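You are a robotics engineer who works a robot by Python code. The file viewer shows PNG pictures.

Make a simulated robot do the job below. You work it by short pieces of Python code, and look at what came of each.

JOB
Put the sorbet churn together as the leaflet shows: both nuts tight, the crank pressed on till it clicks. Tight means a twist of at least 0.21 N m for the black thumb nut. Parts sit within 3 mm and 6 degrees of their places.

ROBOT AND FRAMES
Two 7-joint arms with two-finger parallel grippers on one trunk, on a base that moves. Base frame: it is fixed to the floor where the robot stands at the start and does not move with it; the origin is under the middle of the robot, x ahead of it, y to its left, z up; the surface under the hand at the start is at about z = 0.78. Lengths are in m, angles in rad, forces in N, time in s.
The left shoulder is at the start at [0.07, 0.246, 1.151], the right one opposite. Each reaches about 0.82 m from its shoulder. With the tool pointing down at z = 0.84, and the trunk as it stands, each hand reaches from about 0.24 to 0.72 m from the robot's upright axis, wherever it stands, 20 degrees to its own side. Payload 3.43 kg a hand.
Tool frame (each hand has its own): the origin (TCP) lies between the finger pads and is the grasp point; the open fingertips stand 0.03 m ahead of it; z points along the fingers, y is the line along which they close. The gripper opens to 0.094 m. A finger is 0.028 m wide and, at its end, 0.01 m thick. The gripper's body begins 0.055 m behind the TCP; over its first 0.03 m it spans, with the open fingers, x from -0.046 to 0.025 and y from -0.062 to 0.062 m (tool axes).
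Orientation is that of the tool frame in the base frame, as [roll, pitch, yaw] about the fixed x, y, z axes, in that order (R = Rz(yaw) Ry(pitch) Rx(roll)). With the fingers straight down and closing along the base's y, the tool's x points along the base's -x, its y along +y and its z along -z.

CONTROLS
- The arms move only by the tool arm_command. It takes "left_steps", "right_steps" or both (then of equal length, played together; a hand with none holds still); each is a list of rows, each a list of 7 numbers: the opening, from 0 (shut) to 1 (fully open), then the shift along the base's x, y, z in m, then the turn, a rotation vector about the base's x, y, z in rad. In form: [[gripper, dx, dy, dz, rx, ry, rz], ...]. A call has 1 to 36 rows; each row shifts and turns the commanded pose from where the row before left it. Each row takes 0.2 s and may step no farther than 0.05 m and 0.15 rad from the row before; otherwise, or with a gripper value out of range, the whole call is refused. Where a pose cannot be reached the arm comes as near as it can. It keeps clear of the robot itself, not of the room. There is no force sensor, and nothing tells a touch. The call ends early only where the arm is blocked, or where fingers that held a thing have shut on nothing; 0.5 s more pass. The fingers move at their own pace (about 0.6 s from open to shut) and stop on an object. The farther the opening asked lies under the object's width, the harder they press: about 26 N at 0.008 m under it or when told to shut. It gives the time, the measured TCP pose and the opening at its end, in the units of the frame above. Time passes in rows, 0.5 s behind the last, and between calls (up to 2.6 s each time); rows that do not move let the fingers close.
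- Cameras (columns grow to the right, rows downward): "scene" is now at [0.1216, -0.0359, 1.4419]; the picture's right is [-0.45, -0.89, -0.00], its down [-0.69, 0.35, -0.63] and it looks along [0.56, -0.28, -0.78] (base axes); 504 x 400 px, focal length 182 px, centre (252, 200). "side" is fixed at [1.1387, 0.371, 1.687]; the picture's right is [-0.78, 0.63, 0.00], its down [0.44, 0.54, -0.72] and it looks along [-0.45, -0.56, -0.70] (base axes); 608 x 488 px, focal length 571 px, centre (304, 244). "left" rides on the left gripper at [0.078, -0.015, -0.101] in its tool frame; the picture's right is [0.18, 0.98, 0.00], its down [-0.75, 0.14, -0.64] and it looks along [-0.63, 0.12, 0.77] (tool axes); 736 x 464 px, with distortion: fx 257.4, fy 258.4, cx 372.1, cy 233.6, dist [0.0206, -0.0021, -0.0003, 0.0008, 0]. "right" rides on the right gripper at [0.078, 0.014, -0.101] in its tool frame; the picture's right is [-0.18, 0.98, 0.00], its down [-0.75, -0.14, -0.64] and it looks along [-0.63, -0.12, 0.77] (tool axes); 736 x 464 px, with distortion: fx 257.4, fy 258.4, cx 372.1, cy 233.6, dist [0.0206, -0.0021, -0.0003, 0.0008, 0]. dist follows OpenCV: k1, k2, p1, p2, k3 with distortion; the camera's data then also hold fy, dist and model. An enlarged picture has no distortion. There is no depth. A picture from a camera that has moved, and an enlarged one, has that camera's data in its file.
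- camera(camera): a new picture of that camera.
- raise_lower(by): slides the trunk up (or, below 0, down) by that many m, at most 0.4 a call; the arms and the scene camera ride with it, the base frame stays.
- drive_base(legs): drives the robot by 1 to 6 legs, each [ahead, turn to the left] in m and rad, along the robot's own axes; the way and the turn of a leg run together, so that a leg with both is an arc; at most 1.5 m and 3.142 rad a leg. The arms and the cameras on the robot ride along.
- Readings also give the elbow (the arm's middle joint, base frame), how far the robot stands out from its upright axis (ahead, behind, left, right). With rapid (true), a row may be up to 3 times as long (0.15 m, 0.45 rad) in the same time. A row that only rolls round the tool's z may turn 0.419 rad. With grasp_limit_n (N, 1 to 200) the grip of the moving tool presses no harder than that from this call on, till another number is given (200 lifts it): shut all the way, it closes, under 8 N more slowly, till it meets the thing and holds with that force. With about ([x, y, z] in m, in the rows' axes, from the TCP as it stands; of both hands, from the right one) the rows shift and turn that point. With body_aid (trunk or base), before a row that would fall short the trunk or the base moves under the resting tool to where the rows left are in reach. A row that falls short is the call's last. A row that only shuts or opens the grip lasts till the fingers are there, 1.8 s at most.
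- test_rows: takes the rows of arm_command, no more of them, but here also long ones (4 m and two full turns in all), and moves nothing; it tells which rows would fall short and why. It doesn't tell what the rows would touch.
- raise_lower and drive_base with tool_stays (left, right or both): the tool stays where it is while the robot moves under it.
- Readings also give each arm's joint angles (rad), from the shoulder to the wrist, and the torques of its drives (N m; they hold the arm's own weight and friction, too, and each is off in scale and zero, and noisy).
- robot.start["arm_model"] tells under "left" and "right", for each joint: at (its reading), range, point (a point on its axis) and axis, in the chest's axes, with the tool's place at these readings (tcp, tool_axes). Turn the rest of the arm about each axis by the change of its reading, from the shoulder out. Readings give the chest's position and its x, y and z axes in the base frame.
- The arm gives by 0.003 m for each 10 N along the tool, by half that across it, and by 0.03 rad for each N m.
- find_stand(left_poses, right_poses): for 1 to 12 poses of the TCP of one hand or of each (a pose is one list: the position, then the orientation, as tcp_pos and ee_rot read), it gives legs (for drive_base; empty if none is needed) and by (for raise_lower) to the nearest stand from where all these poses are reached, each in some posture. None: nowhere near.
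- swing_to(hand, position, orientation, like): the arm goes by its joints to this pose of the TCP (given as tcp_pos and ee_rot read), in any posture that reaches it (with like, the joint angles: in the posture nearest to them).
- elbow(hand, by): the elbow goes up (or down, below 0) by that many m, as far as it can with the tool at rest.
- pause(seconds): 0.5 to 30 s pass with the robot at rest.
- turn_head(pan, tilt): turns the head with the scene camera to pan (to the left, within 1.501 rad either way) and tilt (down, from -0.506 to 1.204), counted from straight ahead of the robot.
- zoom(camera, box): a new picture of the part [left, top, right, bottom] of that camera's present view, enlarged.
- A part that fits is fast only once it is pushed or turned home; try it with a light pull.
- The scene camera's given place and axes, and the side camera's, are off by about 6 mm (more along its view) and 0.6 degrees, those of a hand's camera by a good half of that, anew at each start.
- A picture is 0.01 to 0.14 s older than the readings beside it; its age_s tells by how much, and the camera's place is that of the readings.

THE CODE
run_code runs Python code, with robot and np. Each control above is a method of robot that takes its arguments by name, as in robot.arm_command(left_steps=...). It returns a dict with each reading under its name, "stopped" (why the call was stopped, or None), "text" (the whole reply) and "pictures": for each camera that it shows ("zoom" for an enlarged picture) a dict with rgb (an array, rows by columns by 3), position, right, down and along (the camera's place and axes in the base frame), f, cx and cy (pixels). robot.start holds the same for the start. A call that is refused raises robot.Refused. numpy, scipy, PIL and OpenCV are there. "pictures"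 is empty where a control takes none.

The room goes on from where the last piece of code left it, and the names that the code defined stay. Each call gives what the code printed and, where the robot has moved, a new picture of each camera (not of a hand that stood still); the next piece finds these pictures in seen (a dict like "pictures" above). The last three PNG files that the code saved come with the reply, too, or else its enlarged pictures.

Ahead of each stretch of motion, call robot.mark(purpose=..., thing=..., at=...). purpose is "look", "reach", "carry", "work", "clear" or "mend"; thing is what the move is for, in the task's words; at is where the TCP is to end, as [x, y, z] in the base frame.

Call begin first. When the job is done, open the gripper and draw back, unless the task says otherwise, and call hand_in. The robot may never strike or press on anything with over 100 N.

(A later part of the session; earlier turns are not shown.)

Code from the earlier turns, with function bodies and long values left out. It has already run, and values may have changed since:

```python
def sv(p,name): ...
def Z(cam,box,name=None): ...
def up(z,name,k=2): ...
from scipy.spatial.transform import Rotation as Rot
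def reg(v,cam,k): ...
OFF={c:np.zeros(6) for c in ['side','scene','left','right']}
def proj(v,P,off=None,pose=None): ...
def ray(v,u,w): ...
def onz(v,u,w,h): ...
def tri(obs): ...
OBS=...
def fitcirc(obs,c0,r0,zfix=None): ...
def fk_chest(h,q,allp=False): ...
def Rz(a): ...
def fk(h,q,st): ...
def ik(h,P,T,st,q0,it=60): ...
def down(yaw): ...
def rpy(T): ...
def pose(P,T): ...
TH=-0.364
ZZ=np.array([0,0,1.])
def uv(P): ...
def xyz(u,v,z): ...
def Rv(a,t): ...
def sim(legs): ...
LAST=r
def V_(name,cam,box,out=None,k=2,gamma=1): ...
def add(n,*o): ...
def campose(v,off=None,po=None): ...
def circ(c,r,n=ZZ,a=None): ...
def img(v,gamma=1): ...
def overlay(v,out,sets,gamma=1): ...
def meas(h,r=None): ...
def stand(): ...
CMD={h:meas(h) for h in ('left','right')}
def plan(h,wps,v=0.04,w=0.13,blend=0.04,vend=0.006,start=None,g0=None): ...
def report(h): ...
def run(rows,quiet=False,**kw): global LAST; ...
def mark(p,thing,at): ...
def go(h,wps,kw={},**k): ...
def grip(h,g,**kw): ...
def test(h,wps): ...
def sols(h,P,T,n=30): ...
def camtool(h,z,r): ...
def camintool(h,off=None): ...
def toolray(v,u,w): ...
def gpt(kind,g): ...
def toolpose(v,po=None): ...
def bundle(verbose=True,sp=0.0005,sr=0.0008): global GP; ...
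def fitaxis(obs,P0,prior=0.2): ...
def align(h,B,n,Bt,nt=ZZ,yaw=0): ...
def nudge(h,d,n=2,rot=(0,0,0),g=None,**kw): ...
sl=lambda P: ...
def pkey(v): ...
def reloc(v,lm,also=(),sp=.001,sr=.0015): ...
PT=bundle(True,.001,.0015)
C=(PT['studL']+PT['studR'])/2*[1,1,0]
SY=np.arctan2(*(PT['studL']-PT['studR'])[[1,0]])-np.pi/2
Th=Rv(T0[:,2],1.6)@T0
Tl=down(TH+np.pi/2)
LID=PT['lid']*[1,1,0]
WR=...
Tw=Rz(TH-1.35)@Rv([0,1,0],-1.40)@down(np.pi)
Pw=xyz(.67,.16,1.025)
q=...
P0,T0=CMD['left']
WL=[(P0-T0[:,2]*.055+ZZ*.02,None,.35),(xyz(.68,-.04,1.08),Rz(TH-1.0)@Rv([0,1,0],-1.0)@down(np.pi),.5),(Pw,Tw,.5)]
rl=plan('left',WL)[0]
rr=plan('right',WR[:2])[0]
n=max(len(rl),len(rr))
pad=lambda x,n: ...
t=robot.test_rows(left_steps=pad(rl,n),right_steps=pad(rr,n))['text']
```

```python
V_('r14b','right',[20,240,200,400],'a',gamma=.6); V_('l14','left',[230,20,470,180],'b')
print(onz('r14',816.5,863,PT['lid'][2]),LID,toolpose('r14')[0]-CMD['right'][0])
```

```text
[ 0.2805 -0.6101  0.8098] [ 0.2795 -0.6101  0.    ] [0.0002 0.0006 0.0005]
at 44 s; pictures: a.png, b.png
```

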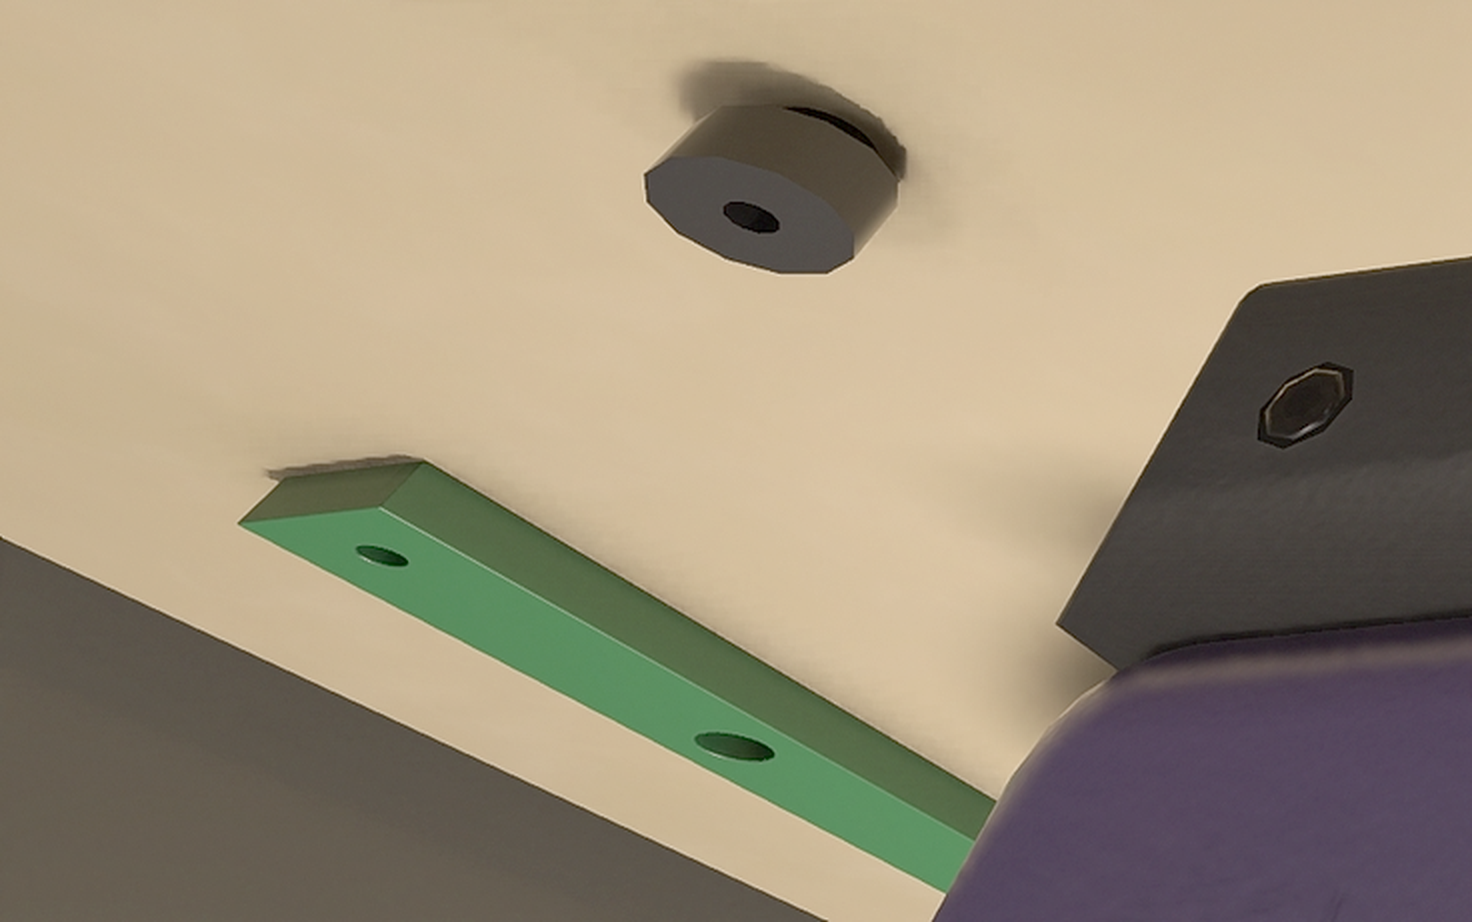

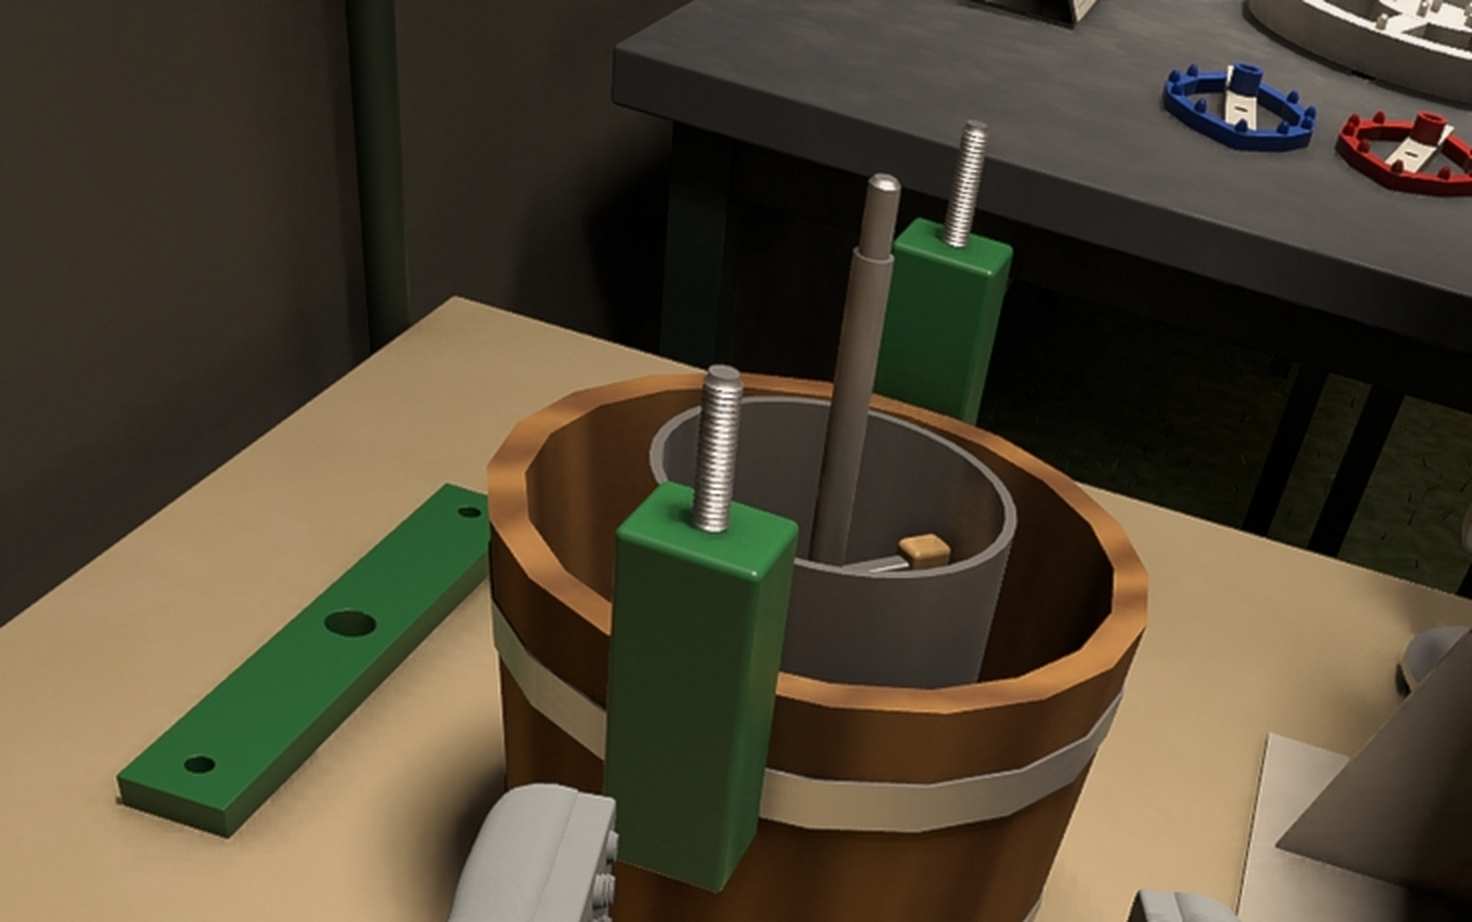

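```python
def addv(v,d):
    for n,p in d.items(): add(n,(v,)+p)
addv('r14',{'lid':(816.5,863)}); addv('r14b',{'nutA':(751.5,217),'bR':(382,556),'bM':(735,746),'bc1':(237,523)})
addv('l14',{'studL':(723,371),'studR':(976.5,124.5),'bR':(469.5,512),'bM':(350,622.5),'bL':(199.5,764.5),'bc2':(117,777),'bc1':(447,484),'shaft':(884,178.5)})
addv('s14',{'studL':(192.5,447),'studR':(989.5,284.5),'bR':(1003.5,104.5),'bM':(739,161),'bL':(463,218),'shaft':(600,346.5)})
addv('d14',{'shaft':(432.5,296.5),'studR':(340.5,87.5),'studL':(536,608.5),'lid':(1061.5,68.5),'nutA':(227.5,329.5)})
PT=bundle(False,.001,.0015)
for n in ['studL','studR','studLb','shaft','lid','nutA','nutB','bL','bM','bR']: print(n,PT[n],[float(x) for x in tri(OBS[n])[1]])
print(OFF)
C=(PT['studL']+PT['studR'])/2*[1,1,0]; SY=np.arctan2(*(PT['studL']-PT['studR'])[[1,0]])-np.pi/2; print(C,SY)
print('lid disc',fitcirc([('r14',830,509),('r14',1110,755),('r14',520,725),('r14',620,580),('r14',1030,577),('d14',896,115),('d14',1050,24),('d14',1000,204),('r_lid',411,160),('r_lid',675,215),('r_lid',512,36),('r_lid',577,342)],[.28,-.61,.79],.05))
def sync(h,v):
    P,T=toolpose(v); d=P-CMD[h][0]; print('sync',h,(d*1000).round(1),Rot.from_matrix(T@CMD[h][1].T).as_rotvec().round(4)); return P,T
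CMD['right']=sync('right','r14')
LID=PT['lid']*[1,1,0]; Pg=PT['lid']+ZZ*(.03-.0150)
mark('reach','lid',Pg)
go('right',[(Pg+xyz(0,-.012,.014),Tl,.5),(Pg,Tl,.5)],v=.02,vend=.003,blend=.01)
V_('r15','right',[230,100,530,300],'a'); sync('right','r15');
```

```text
cost 43.649255935897074 234 GP [ 0.0242  0.0216  0.0394 -0.0634  0.014   0.0007  0.0299]
studL [ 0.6797 -0.3225  0.9911] [0.24, 0.23, 0.09, 0.1, 0.11, 0.12, 0.13, 0.19, 0.09]
studR [ 0.5995 -0.5141  0.991 ] [0.21, 0.09, 0.11, 0.05, 0.08, 0.1, 0.13, 0.07, 0.08, 0.1]
studLb [ 0.6799 -0.3224  0.9613] [0.06, 0.28, 0.22, 0.08, 0.24]
shaft [ 0.6387 -0.4182  1.0008] [0.08, 0.07, 0.05]
lid [ 0.2798 -0.6099  0.8099] [0.12, 0.24, 0.24, 0.3, 0.11, 0.14]
nutA [ 0.547  -0.6773  0.7976] [0.06, 0.07, 0.15, 0.15, 0.06, 0.09]
nutB [ 0.5654 -0.7811  0.7974] [0.15, 0.18, 0.09, 0.02]
bL [ 0.8284 -0.4636  0.7914] [0.12, 0.08, 0.25, 0.38, 0.3, 0.18, 0.32]
bM [ 0.7905 -0.5605  0.7911] [0.03, 0.27, 0.15, 0.18, 0.09, 0.05, 0.14, 0.39, 0.06]
bR [ 0.7526 -0.6572  0.7913] [0.11, 0.16, 0.06, 0.2, 0.22, 0.1, 0.03, 0.11, 0.09, 0.04]
{'side': array([-0.0001,  0.0003, -0.0005, -0.0058, -0.0049,  0.0071]), 'scene': array([ 0.0051,  0.0021,  0.0089,  0.0009,  0.0022, -0.0047]), 'left': array([ 0.0017,  0.0011,  0.0053, -0.0033, -0.0059,  0.0019]), 'right': array([-0.0008,  0.0024, -0.0057, -0.0024,  0.0007,  0.0025])}
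[ 0.6396 -0.4183  0.    ] -0.39651848294656267
lid disc (array([ 0.2797, -0.61  ,  0.7924,  0.0516]), np.float64(0.0006102046452437226))
sync right [-0.5  0.5  1.1] [ 0.0033 -0.0002 -0.0036]
right t 45.8 stop None P [ 0.2799 -0.6106  0.8244] err mm [ 0.1 -0.7 -0.5] rot err [ 0.004  0.001 -0.003] w 0.0461 
   q [2.321, 1.051, -0.73, 2.423, -0.246, 0.585, -2.63] tau [4.74, -8.08, -0.13, 2.77, 0.1, 0.16, 0.07] elbow uv [ 0.565 -0.576  1.32 ] chest 1.2502
sync right [-0.2 -1.  -1.9] [ 0.0042 -0.0012 -0.0031]
at 46 s; pictures: scene, right, side, a.png
```

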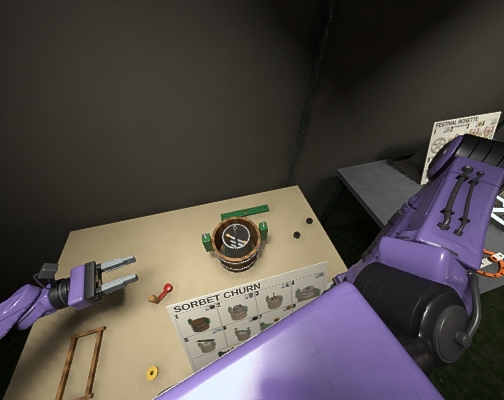

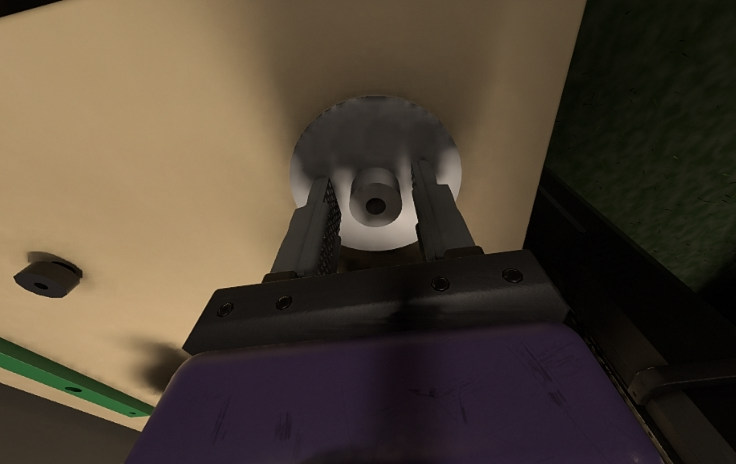

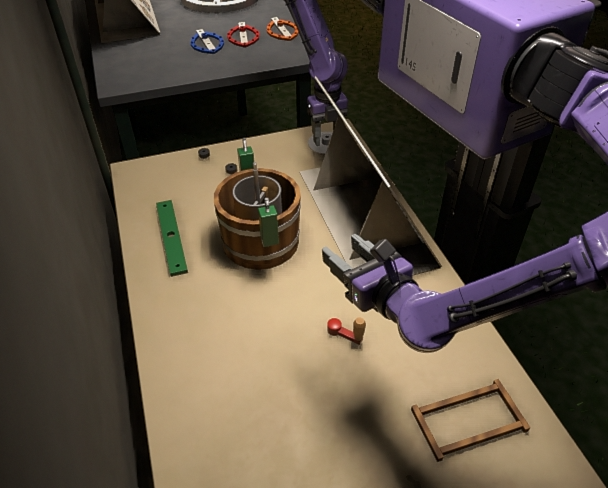

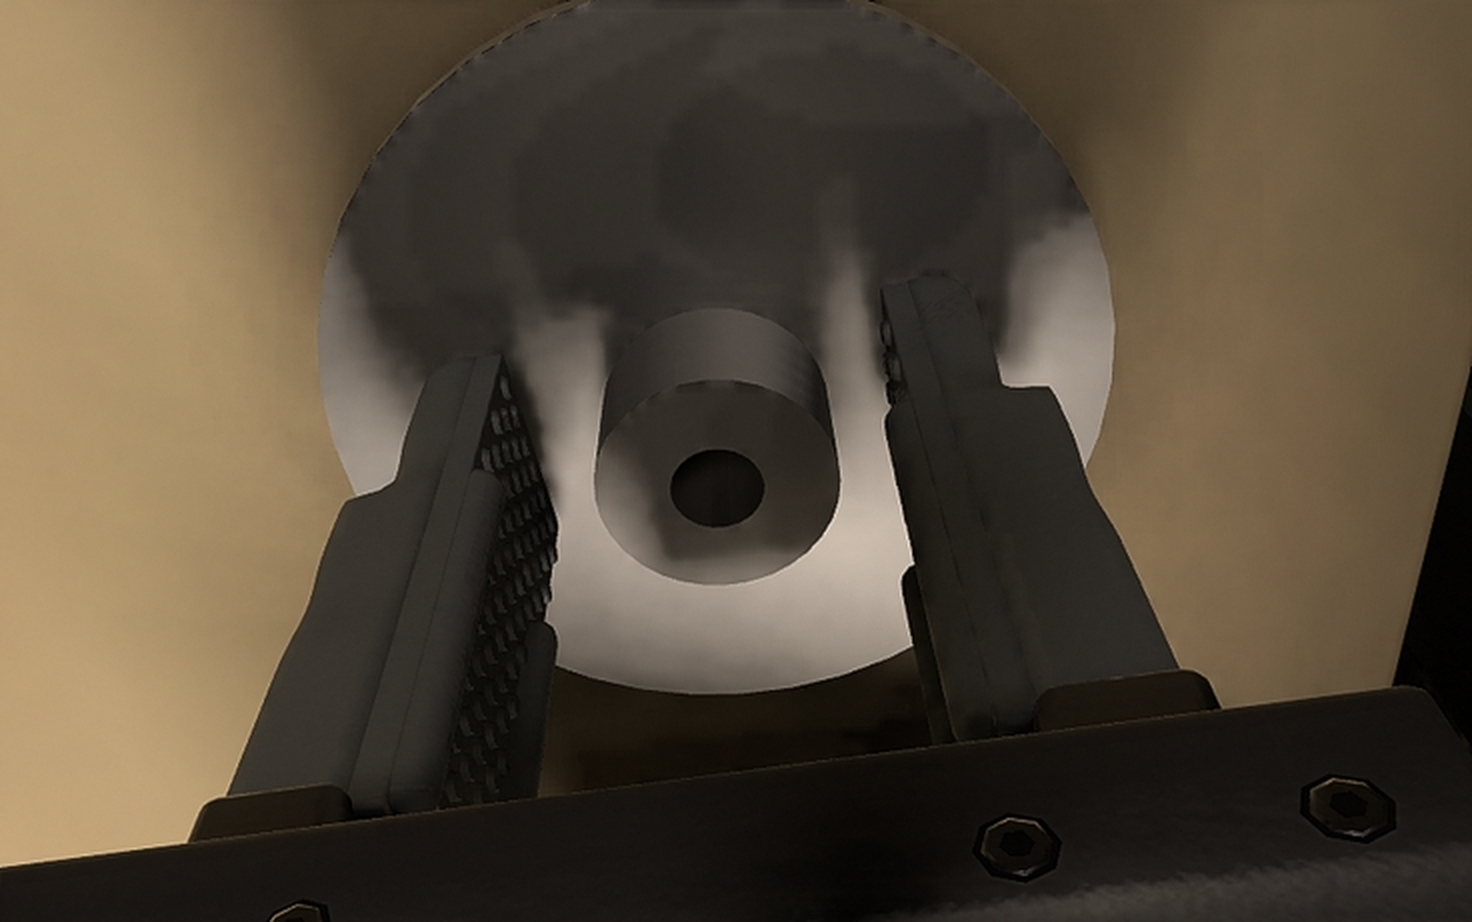

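```python
grip('right',0)
V_('r16','right',[230,70,530,270],'a')
SH=PT['shaft'].copy()
mark('carry','lid',C+ZZ*.965)
W=[(LID+xyz(.012,-.022,.858),Tl,0),(xyz(.68,-.50,1.0),Tl,0),(xyz(.745,-.36,1.085),Tl,0),(SH*[1,1,0]+ZZ*1.085,Tl,0),(SH*[1,1,0]+ZZ*1.06,Tl,0)]
rows=plan('right',W)[0]; t=robot.test_rows(right_steps=rows+[[0,0,0,-.1,0,0,0]])['text']; print(t)
if 'every row' in t:
    run({'right':rows})
    V_('r17','right',[230,70,530,270],'a'); V_('l17','left',[290,0,470,120],'b'); V_('s17','scene',[192,195,282,270],'c',2.5)
```

```text
right t 46.3 stop None P [ 0.2798 -0.6104  0.8247] err mm [-0.  -0.5 -0.2] rot err [-0.002  0.003 -0.001] w 0.0291 
   q [2.316, 1.047, -0.724, 2.424, -0.243, 0.59, -2.632] tau [6.16, -7.93, -0.09, 2.53, -0.14, -0.04, 0.12] elbow uv [ 0.567 -0.579  1.319] chest 1.2502
every row is in reach
right t 50.7 stop None P [ 0.639  -0.4185  1.0574] err mm [ 0.3 -0.3 -2.6] rot err [-0.     0.003 -0.001] w 0.0291 
   q [2.707, -0.169, 0.246, 2.028, 0.274, -0.761, -0.946] tau [17.4, 4.45, -0.52, -5.17, -0.06, 0.12, 0.08] elbow uv [ 0.541 -0.258  1.497] chest 1.2504
at 51 s; pictures: scene, right, side, a.png, b.png, c.png
```

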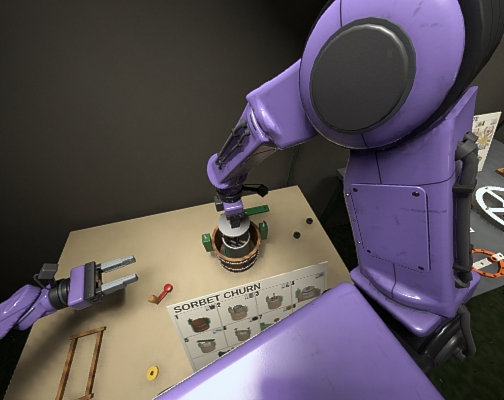

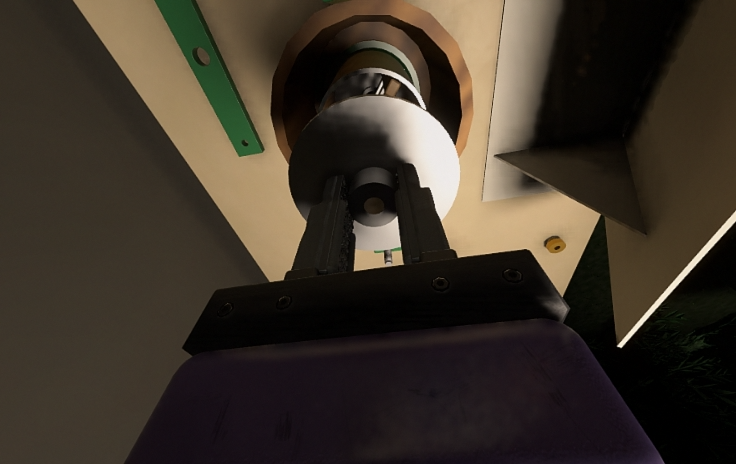

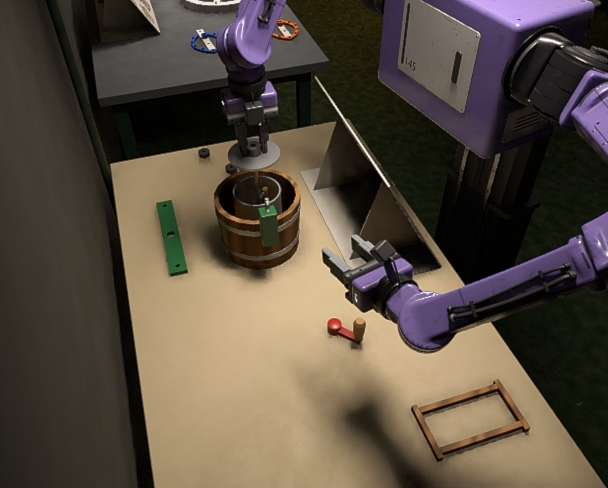

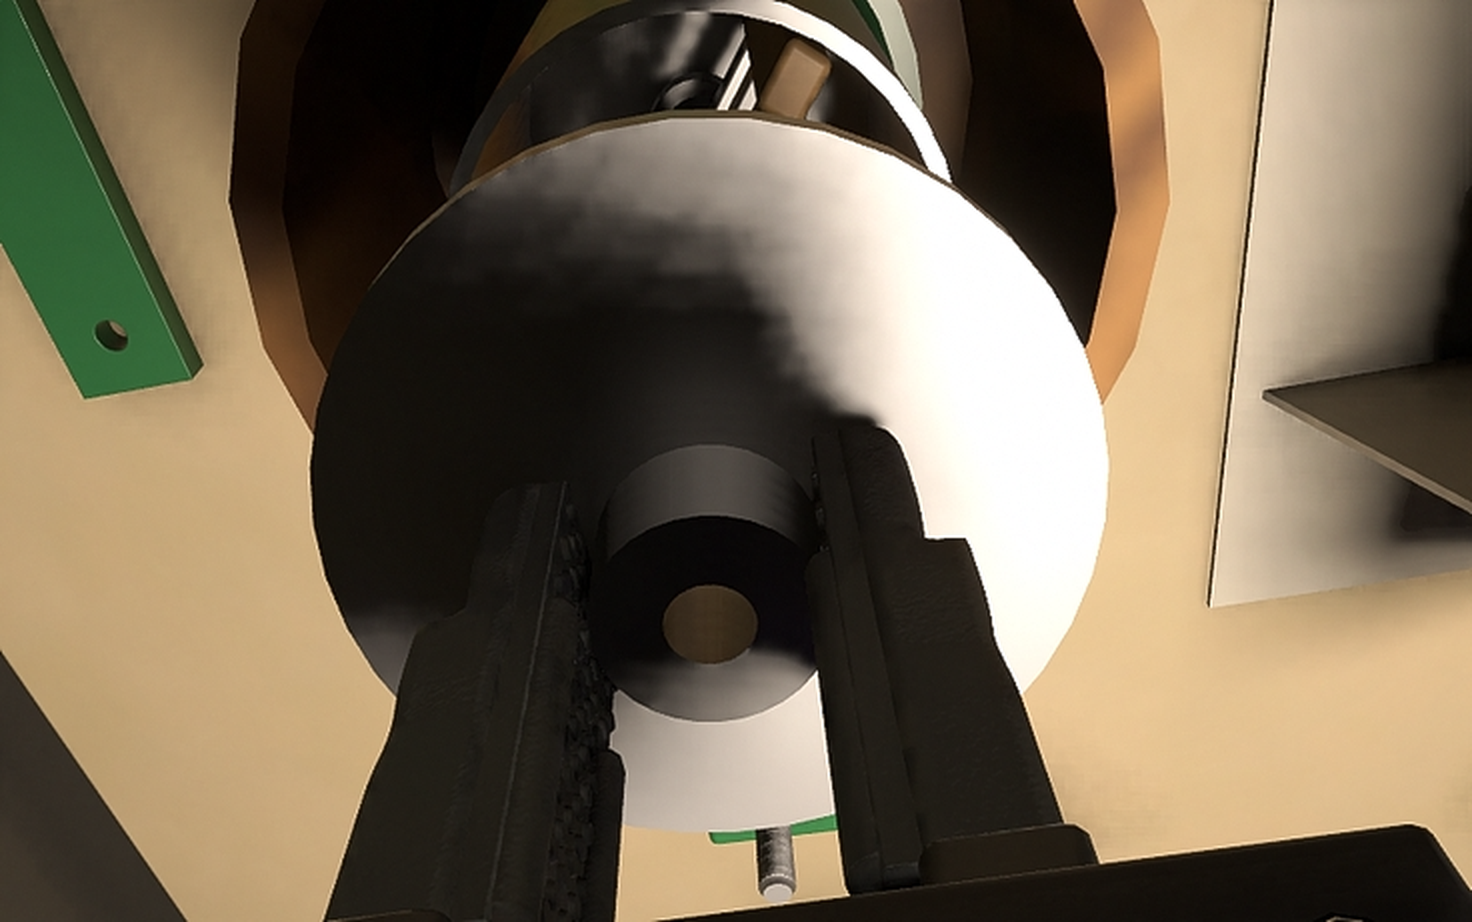

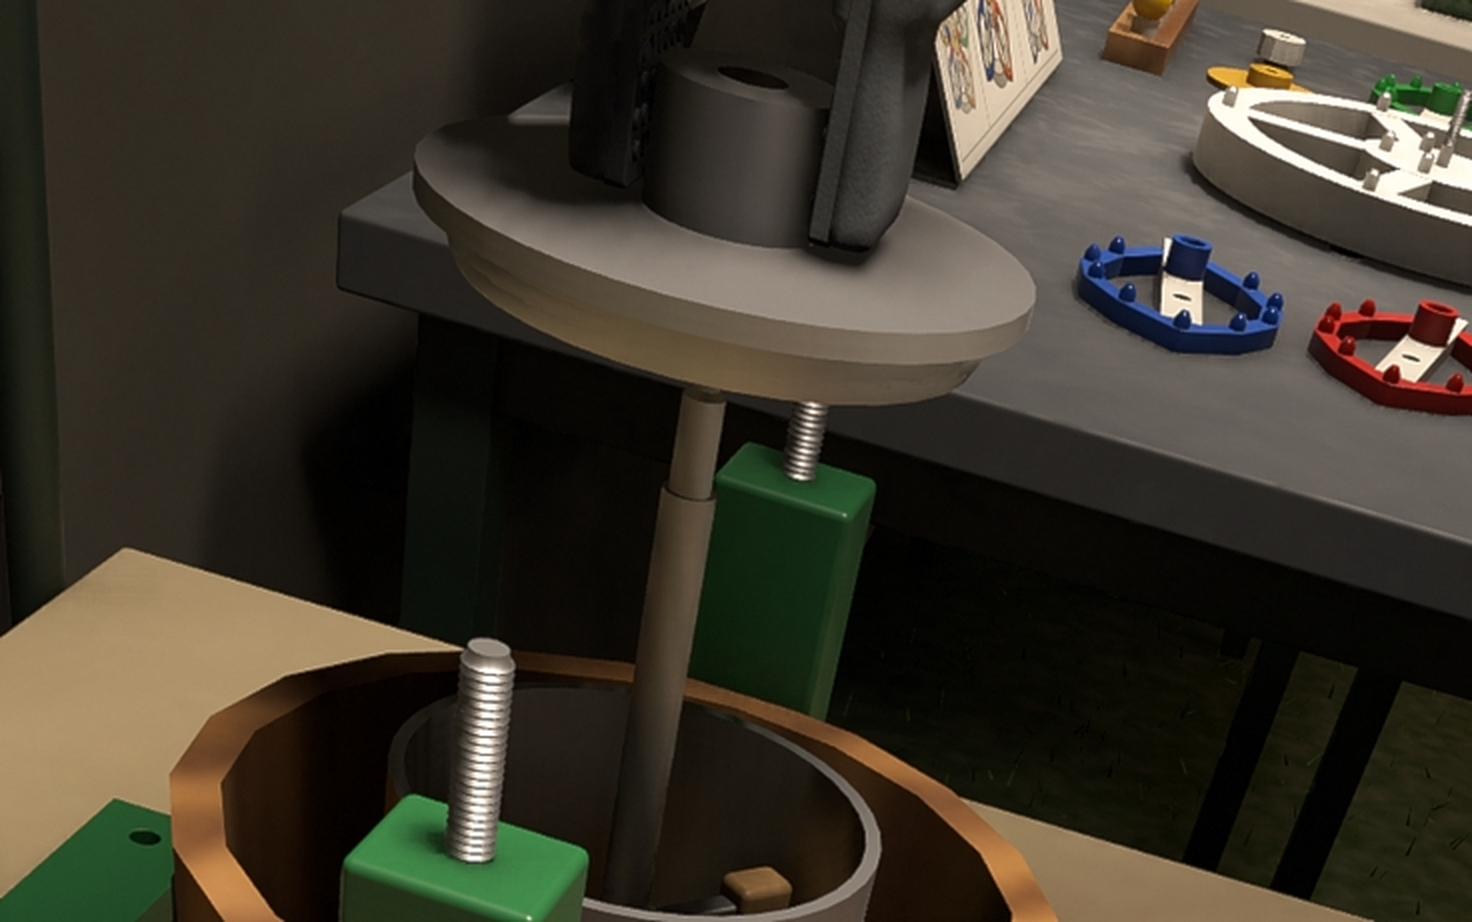

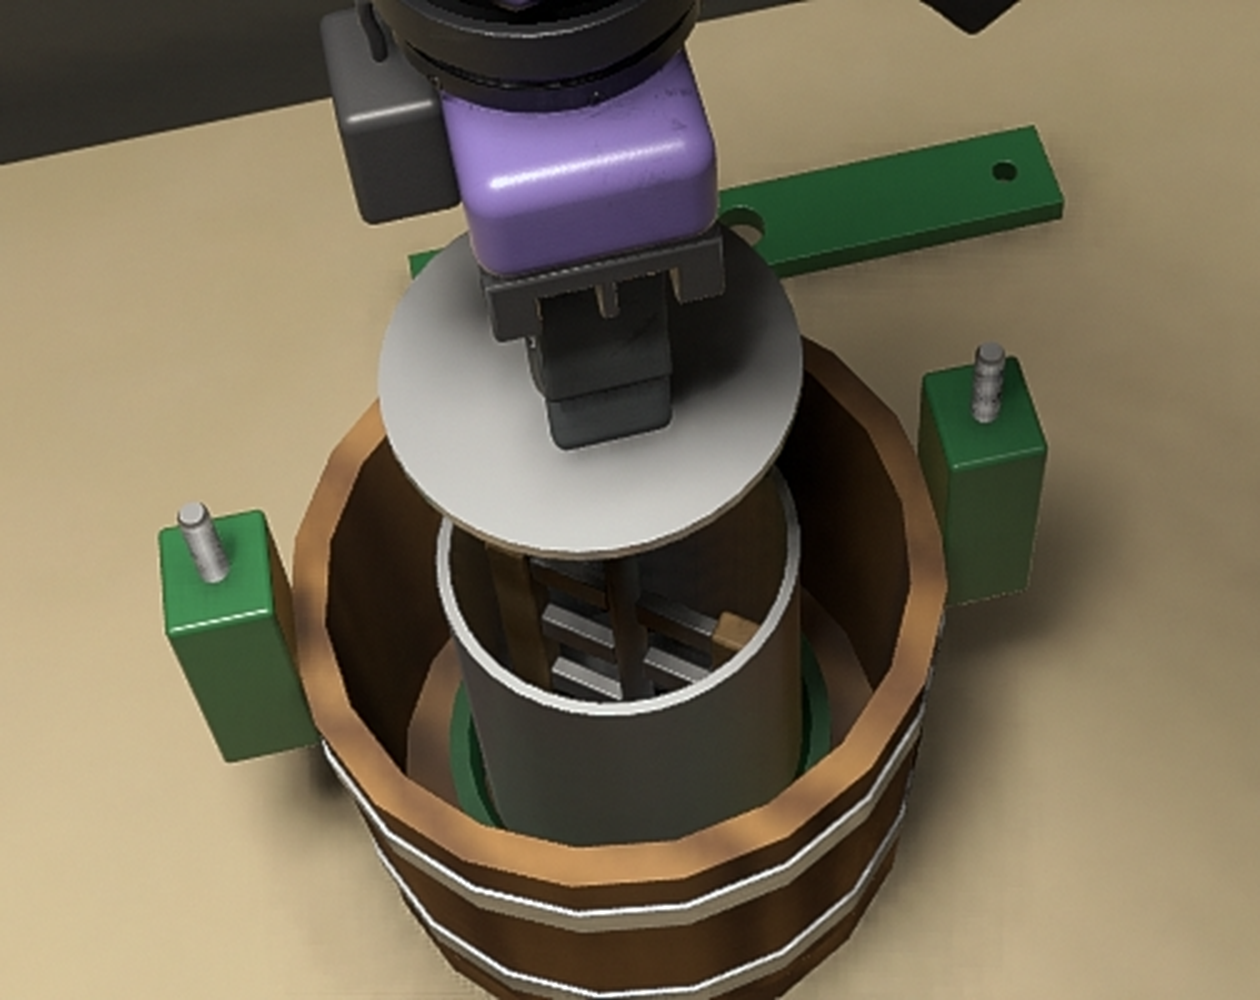

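```python
reloc('r17',{'studL':(778,893),'bL':(111.5,335.5),'bc2':(84,399)})
reloc('l17',{'studL':(489,648),'bR':(145,836.5),'bc1':(113,799)})
reloc('s17',{'studL':(192,514),'studR':(990,352.5),'bR':(1004.5,171)})
hole=tri([('r17',710,624),('l17',753.5,77.5)]); print(hole,SH)
o=[('s17',u,w,-.0175,.0516) for u,w in [(378,378),(803,358),(585,552),(440,500),(745,499)]]+[('r17',u,w,-.0175,.0516) for u,w in [(310,480),(1109,470),(715,118),(720,831)]]+[('l17',u,w,-.0175,.0516) for u,w in [(415,160),(1035,290),(890,333)]]
print(fitaxis(o,hole[0]))
cf=fitcirc([('d8b',326,360),('d8b',875,340),('d8b',620,179),('d8b',585,529),('s14',436,492),('s14',800,470),('s14',628,322),('s14',610,648.5),('l14',650,455),('l14',1017,520),('l14',880,577),('l14',775,395.5)],[.64,-.42,.93],.05); print('can',cf,C)
```

```text
reloc r17 [ 0.0003 -0.0006 -0.0002  0.0003 -0.0002 -0.0006] [ 0.3 -0.3 -0.7  0.6  0.4 -0.4]
reloc l17 [ 0.0001  0.0006  0.0002 -0.0001 -0.0008 -0.0001] [ 0.2  0.2 -0.9  0.4  0.5 -0.6]
reloc s17 [ 0.0002 -0.0003  0.0001 -0.0004 -0.0001  0.0002] [-0.  -0.2  0.3 -0.3 -0.3  0.6]
(array([ 0.6391, -0.4179,  1.0436]), [np.float64(0.07), np.float64(0.07)]) [ 0.6387 -0.4182  1.0008]
(array([ 0.6387, -0.4179,  1.0431]), array([-0.0073, -0.0023,  1.    ]), array([ 0.5,  0.2,  0.2, -0.7,  2.1,  0.2,  0.1, -0.3,  0.1,  0.7,  0.1,  0.1]))
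can (array([ 0.639 , -0.4187,  0.9303,  0.0501]), np.float64(0.00034224317824424477)) [ 0.6396 -0.4183  0.    ]
at 51 s; pictures: none, as the robot has not moved
```

```python
P0=CMD['right'][0]; d=(SH-hole[0])*[1,1,0]
go('right',[(P0+d-ZZ*.008,None,0),(P0+d-ZZ*.075,None,0)],v=.012,vend=.005)
V_('r18','right',[230,70,530,270],'a',gamma=.7); V_('l18','left',[290,20,470,140],'b')
```

```text
right t 53.0 stop None P [ 0.64   -0.4199  0.9827] err mm [ 1.6 -1.3 -2.3] rot err [-0.     0.002 -0.001] w 0.0291 
   q [2.492, -0.209, 0.216, 1.997, 0.211, -0.546, -1.002] tau [19.16, 4.09, -0.39, -4.33, -0.05, 0.13, 0.08] elbow uv [ 0.585 -0.242  1.458] chest 1.2504
at 53 s; pictures: scene, right, side, a.png, b.png
```

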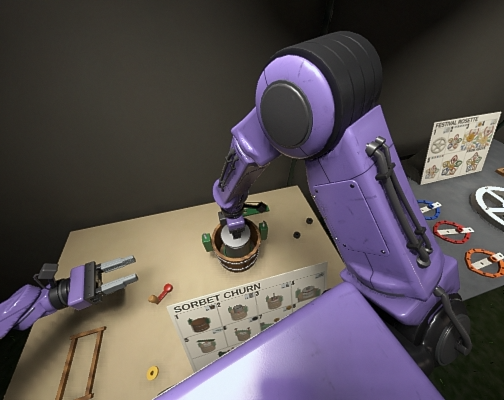

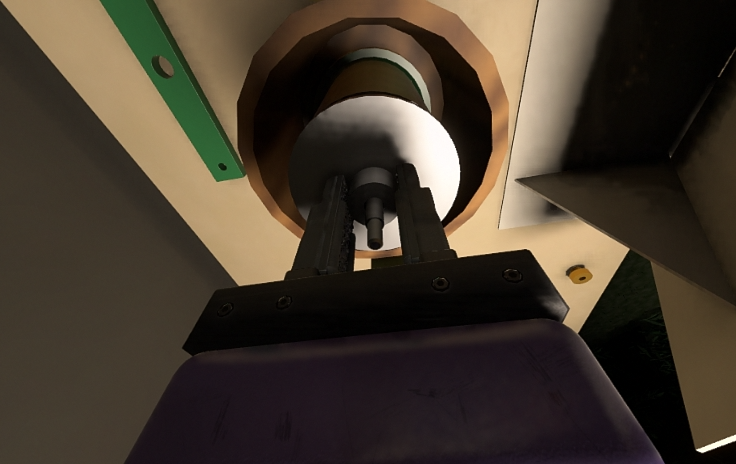

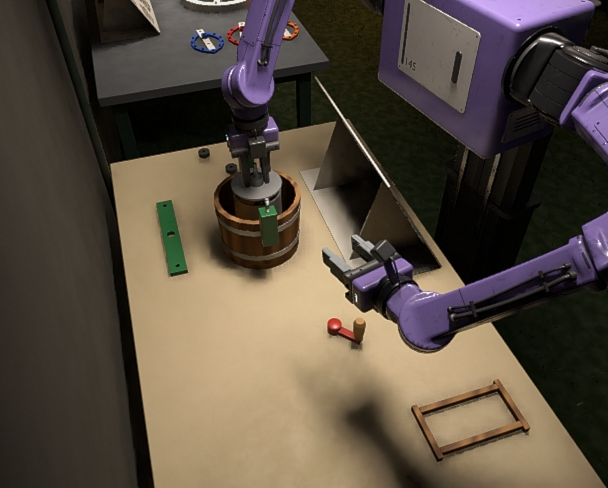

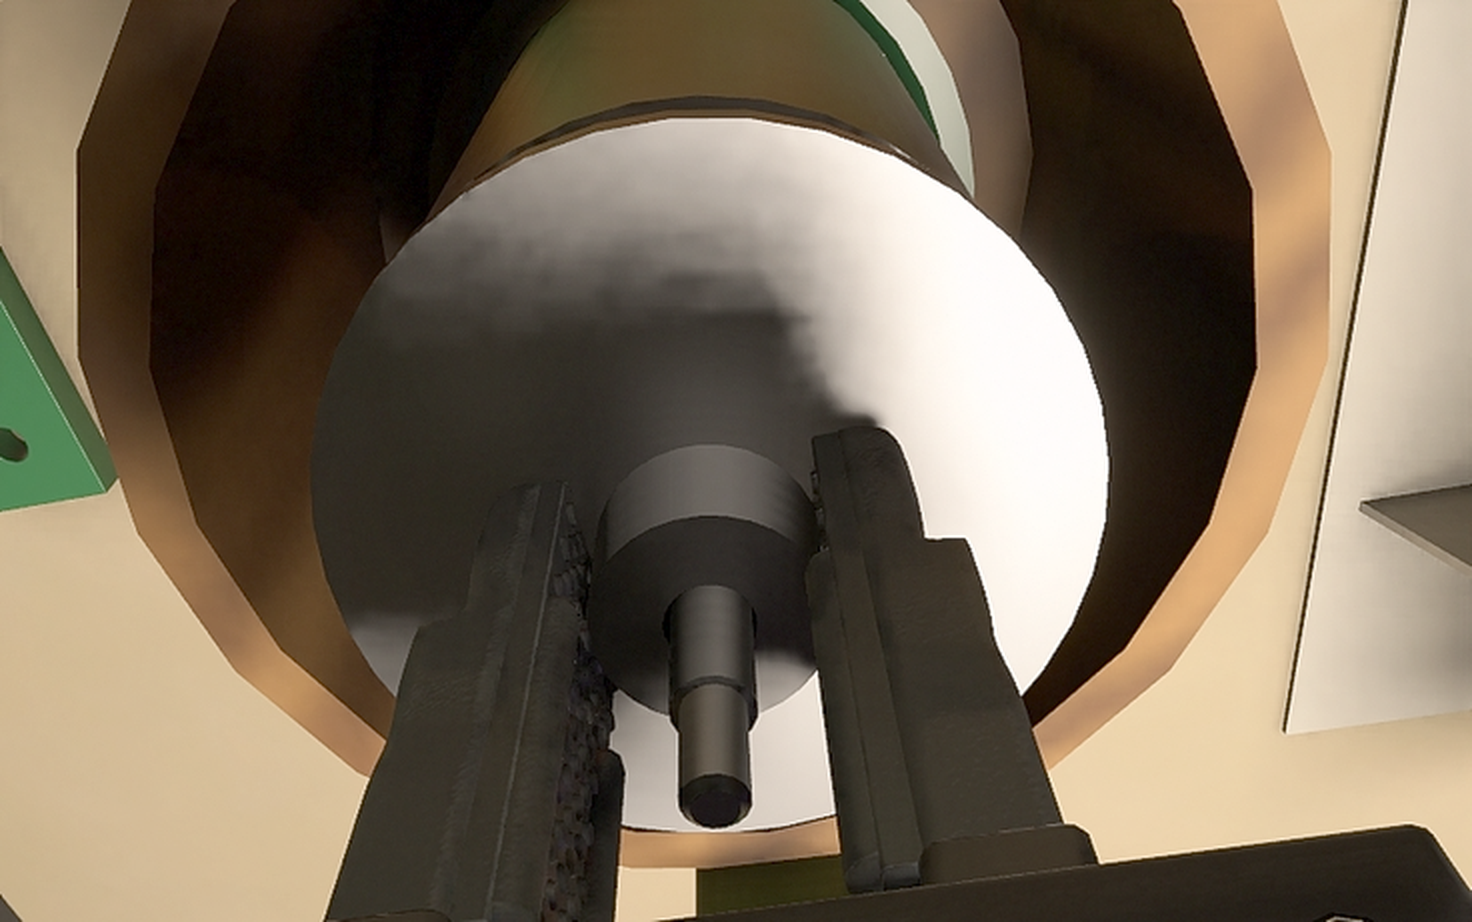

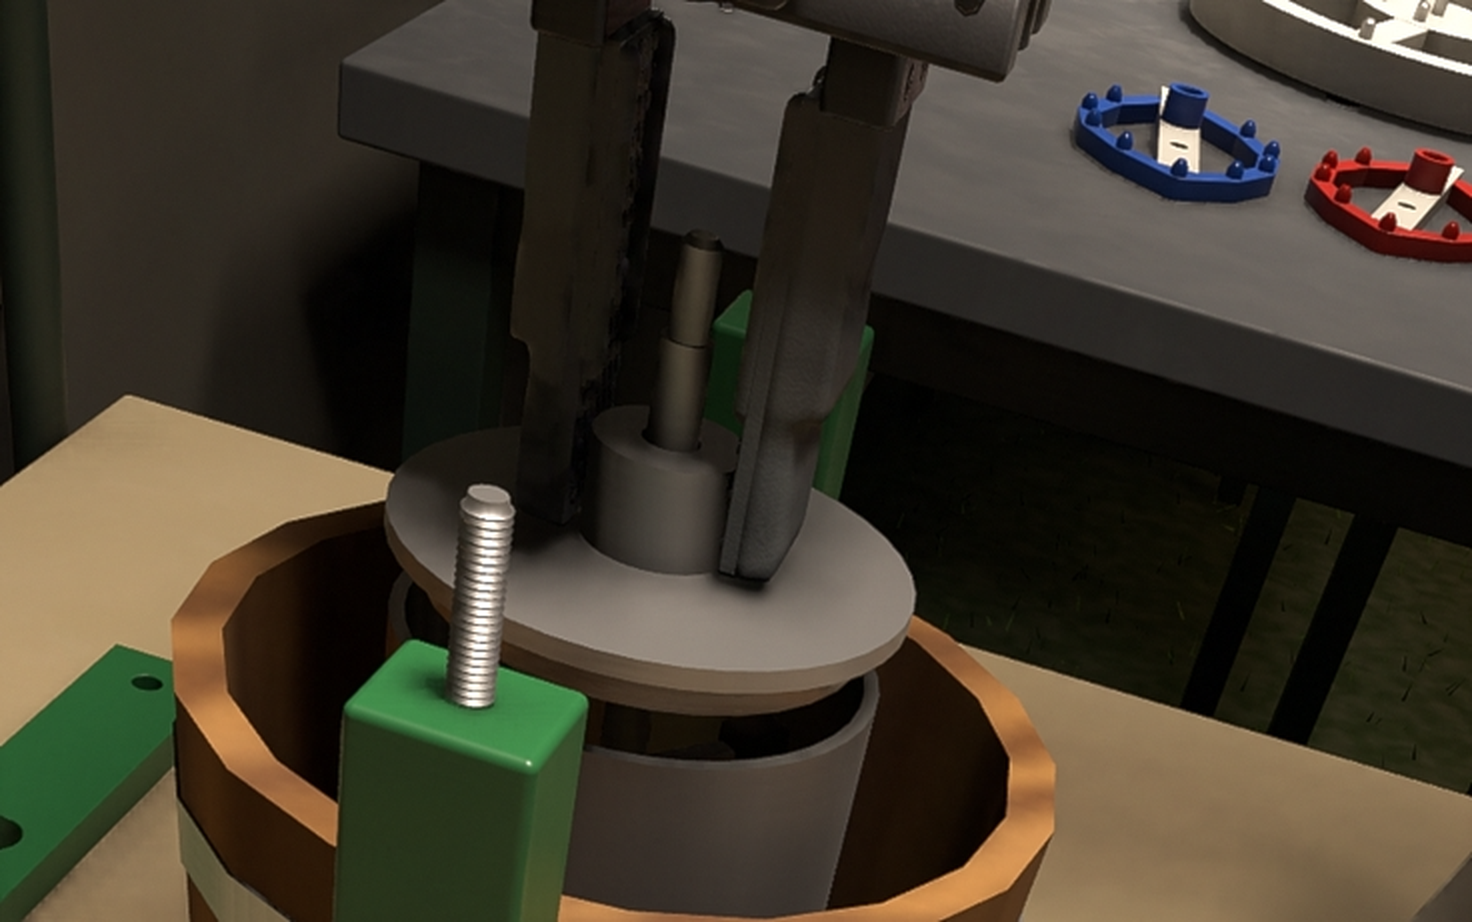

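```python
P0=CMD['right'][0]
go('right',[(P0+[.0002,-.0003,-.0185],None,0)],v=.006,vend=.0015)
V_('r19','right',[230,70,530,270],'a',gamma=.7); V_('l19','left',[290,30,470,150],'b')
```

```text
right t 54.3 stop None P [ 0.6379 -0.4189  0.9672] err mm [-0.7 -0.   0.7] rot err [-0.001 -0.    -0.001] w 0.0291 
   q [2.447, -0.218, 0.209, 1.988, 0.197, -0.501, -1.012] tau [17.8, 4.47, -0.21, -2.65, -0.07, -0.21, 0.07] elbow uv [ 0.598 -0.235  1.451] chest 1.2505
at 54 s; pictures: scene, right, side, a.png, b.png
```

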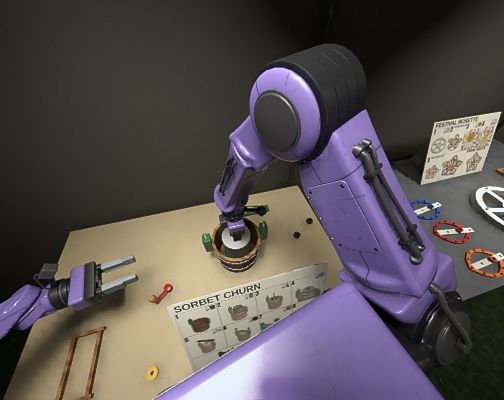

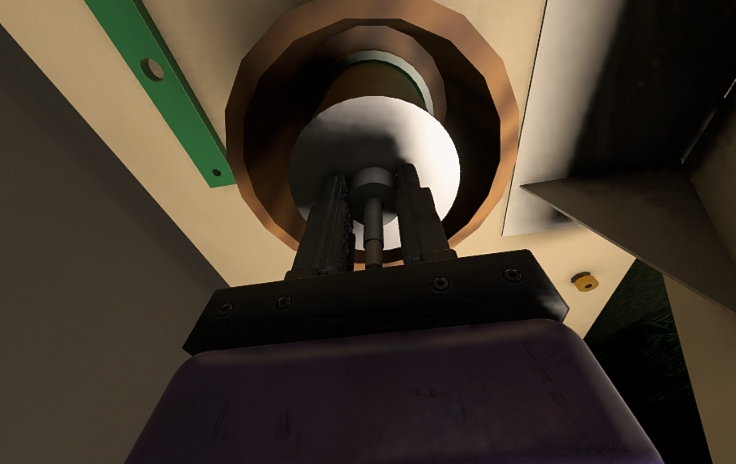

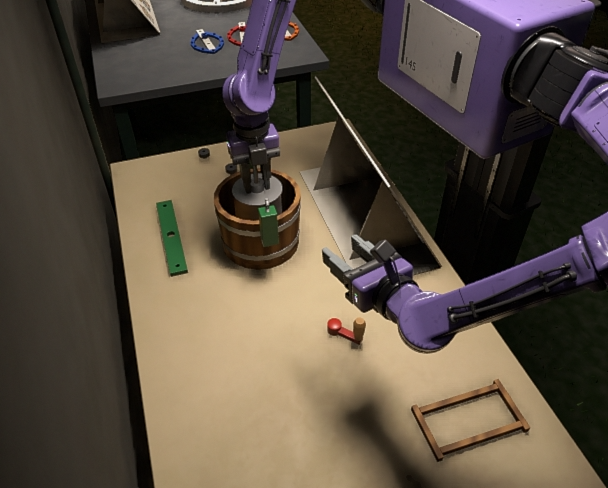

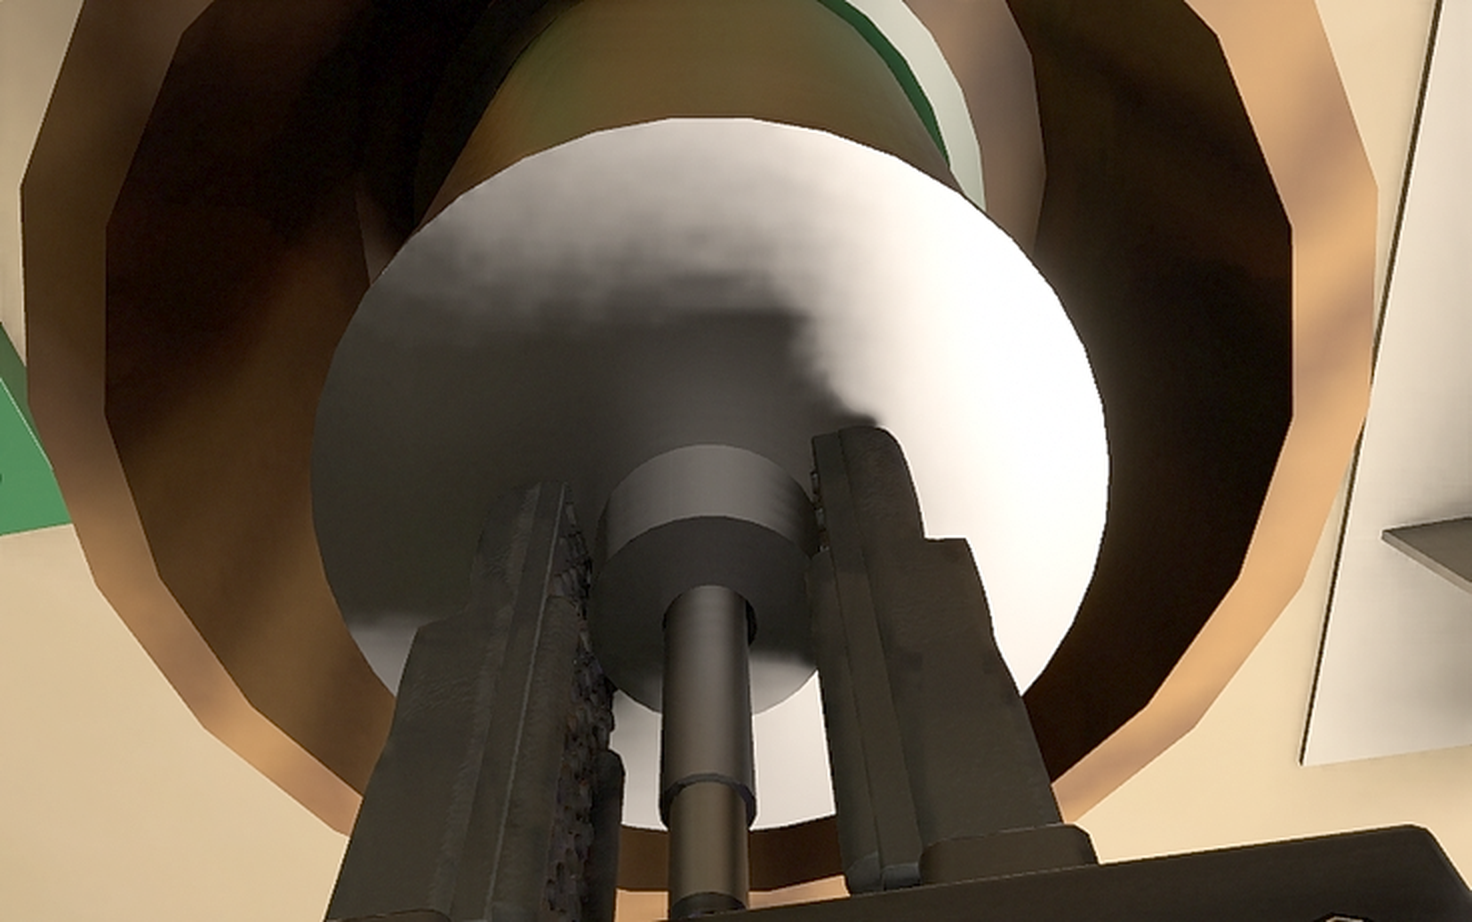

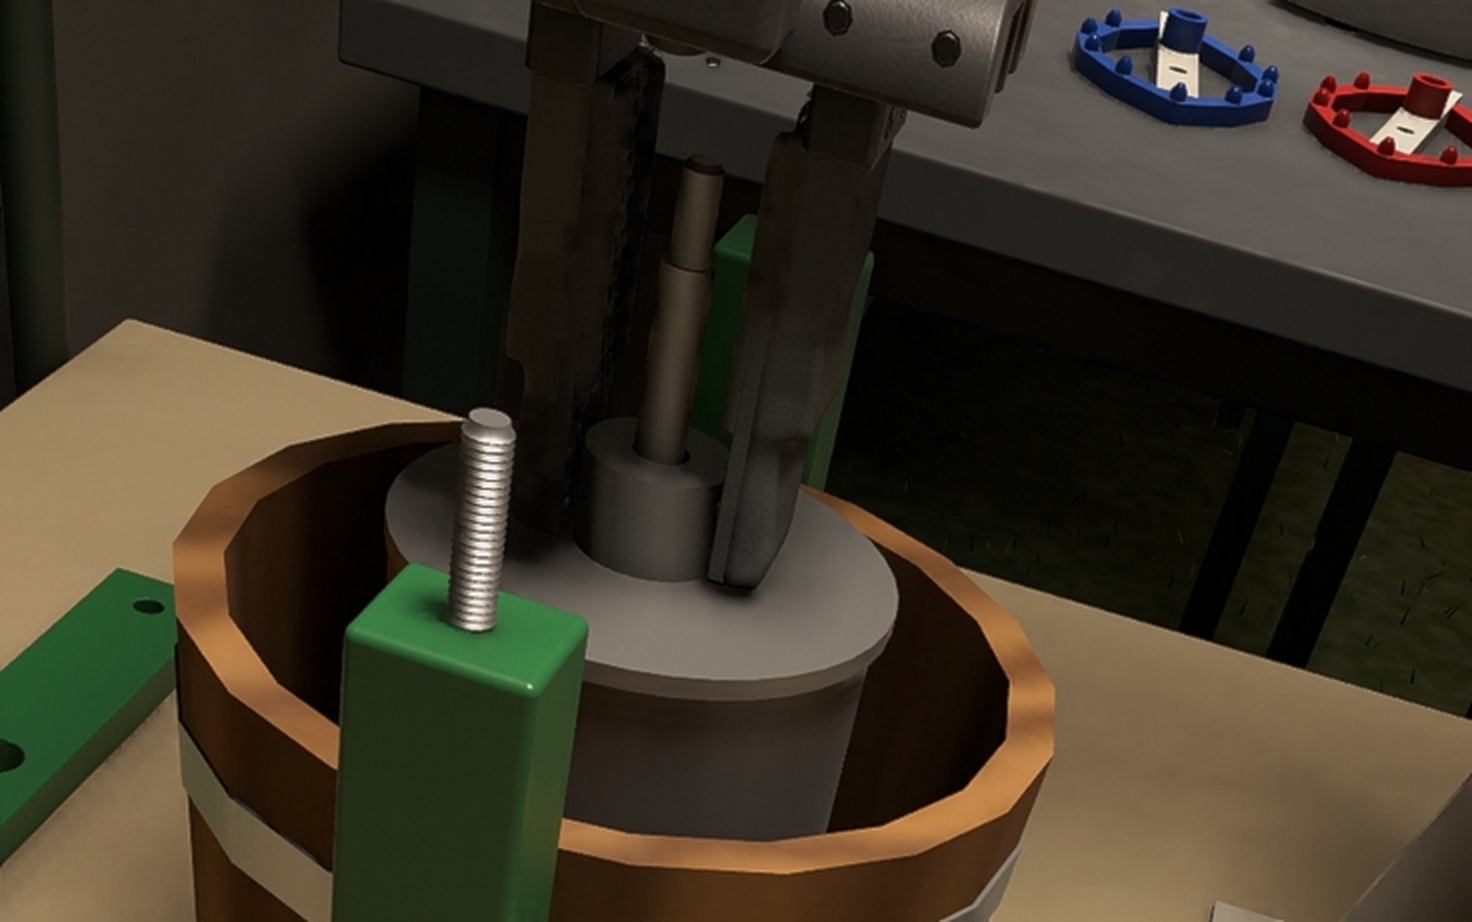

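```python
BY=np.arctan2(*(PT['bL']-PT['bR'])[[1,0]]); BM=(PT['bL']+PT['bR']+PT['bM'])/3; Tb=down(BY); Pb=BM+ZZ*(.03-.0085); print(BY,BM)
P0=CMD['right'][0]
W=[(P0+ZZ*.105,None,.52),(xyz(.90,-.23,1.05),Tb,.6),(Pb+ZZ*.12,Tb,.6),(Pb+ZZ*.035,Tb,.6)]
rows=[[.5,0,0,0,0,0,0]]+plan('right',W,g0=.5,blend=.03)[0]
t=robot.test_rows(right_steps=rows+[[.6,0,0,-.035,0,0,0]])['text']; print(t)
if 'every row' in t:
    mark('clear','lid',P0+ZZ*.1); grip('right',.5,quiet=True)
    mark('reach','bridge',Pb); run({'right':rows[1:]})
    V_('r20','right',[180,0,580,290],'a'); V_('l20','left',[225,30,445,180],'b'); V_('s20','scene',[192,200,282,275],'c',2.5)
```

```text
1.1976951743899877 [ 0.7905 -0.5604  0.7913]
every row is in reach
right t 58.4 stop None P [ 0.7902 -0.5592  0.847 ] err mm [-0.3  1.2 -0.8] rot err [-0.004  0.002 -0.   ] w 0.0562 
   q [1.714, 0.03, 0.042, 0.972, 0.152, -0.867, -1.108] tau [27.74, -0.5, 0.15, -5.8, -0.02, 0.04, 0.14] elbow uv [ 0.698 -0.295  1.264] chest 1.2507
at 58 s; pictures: scene, right, side, a.png, b.png, c.png
```

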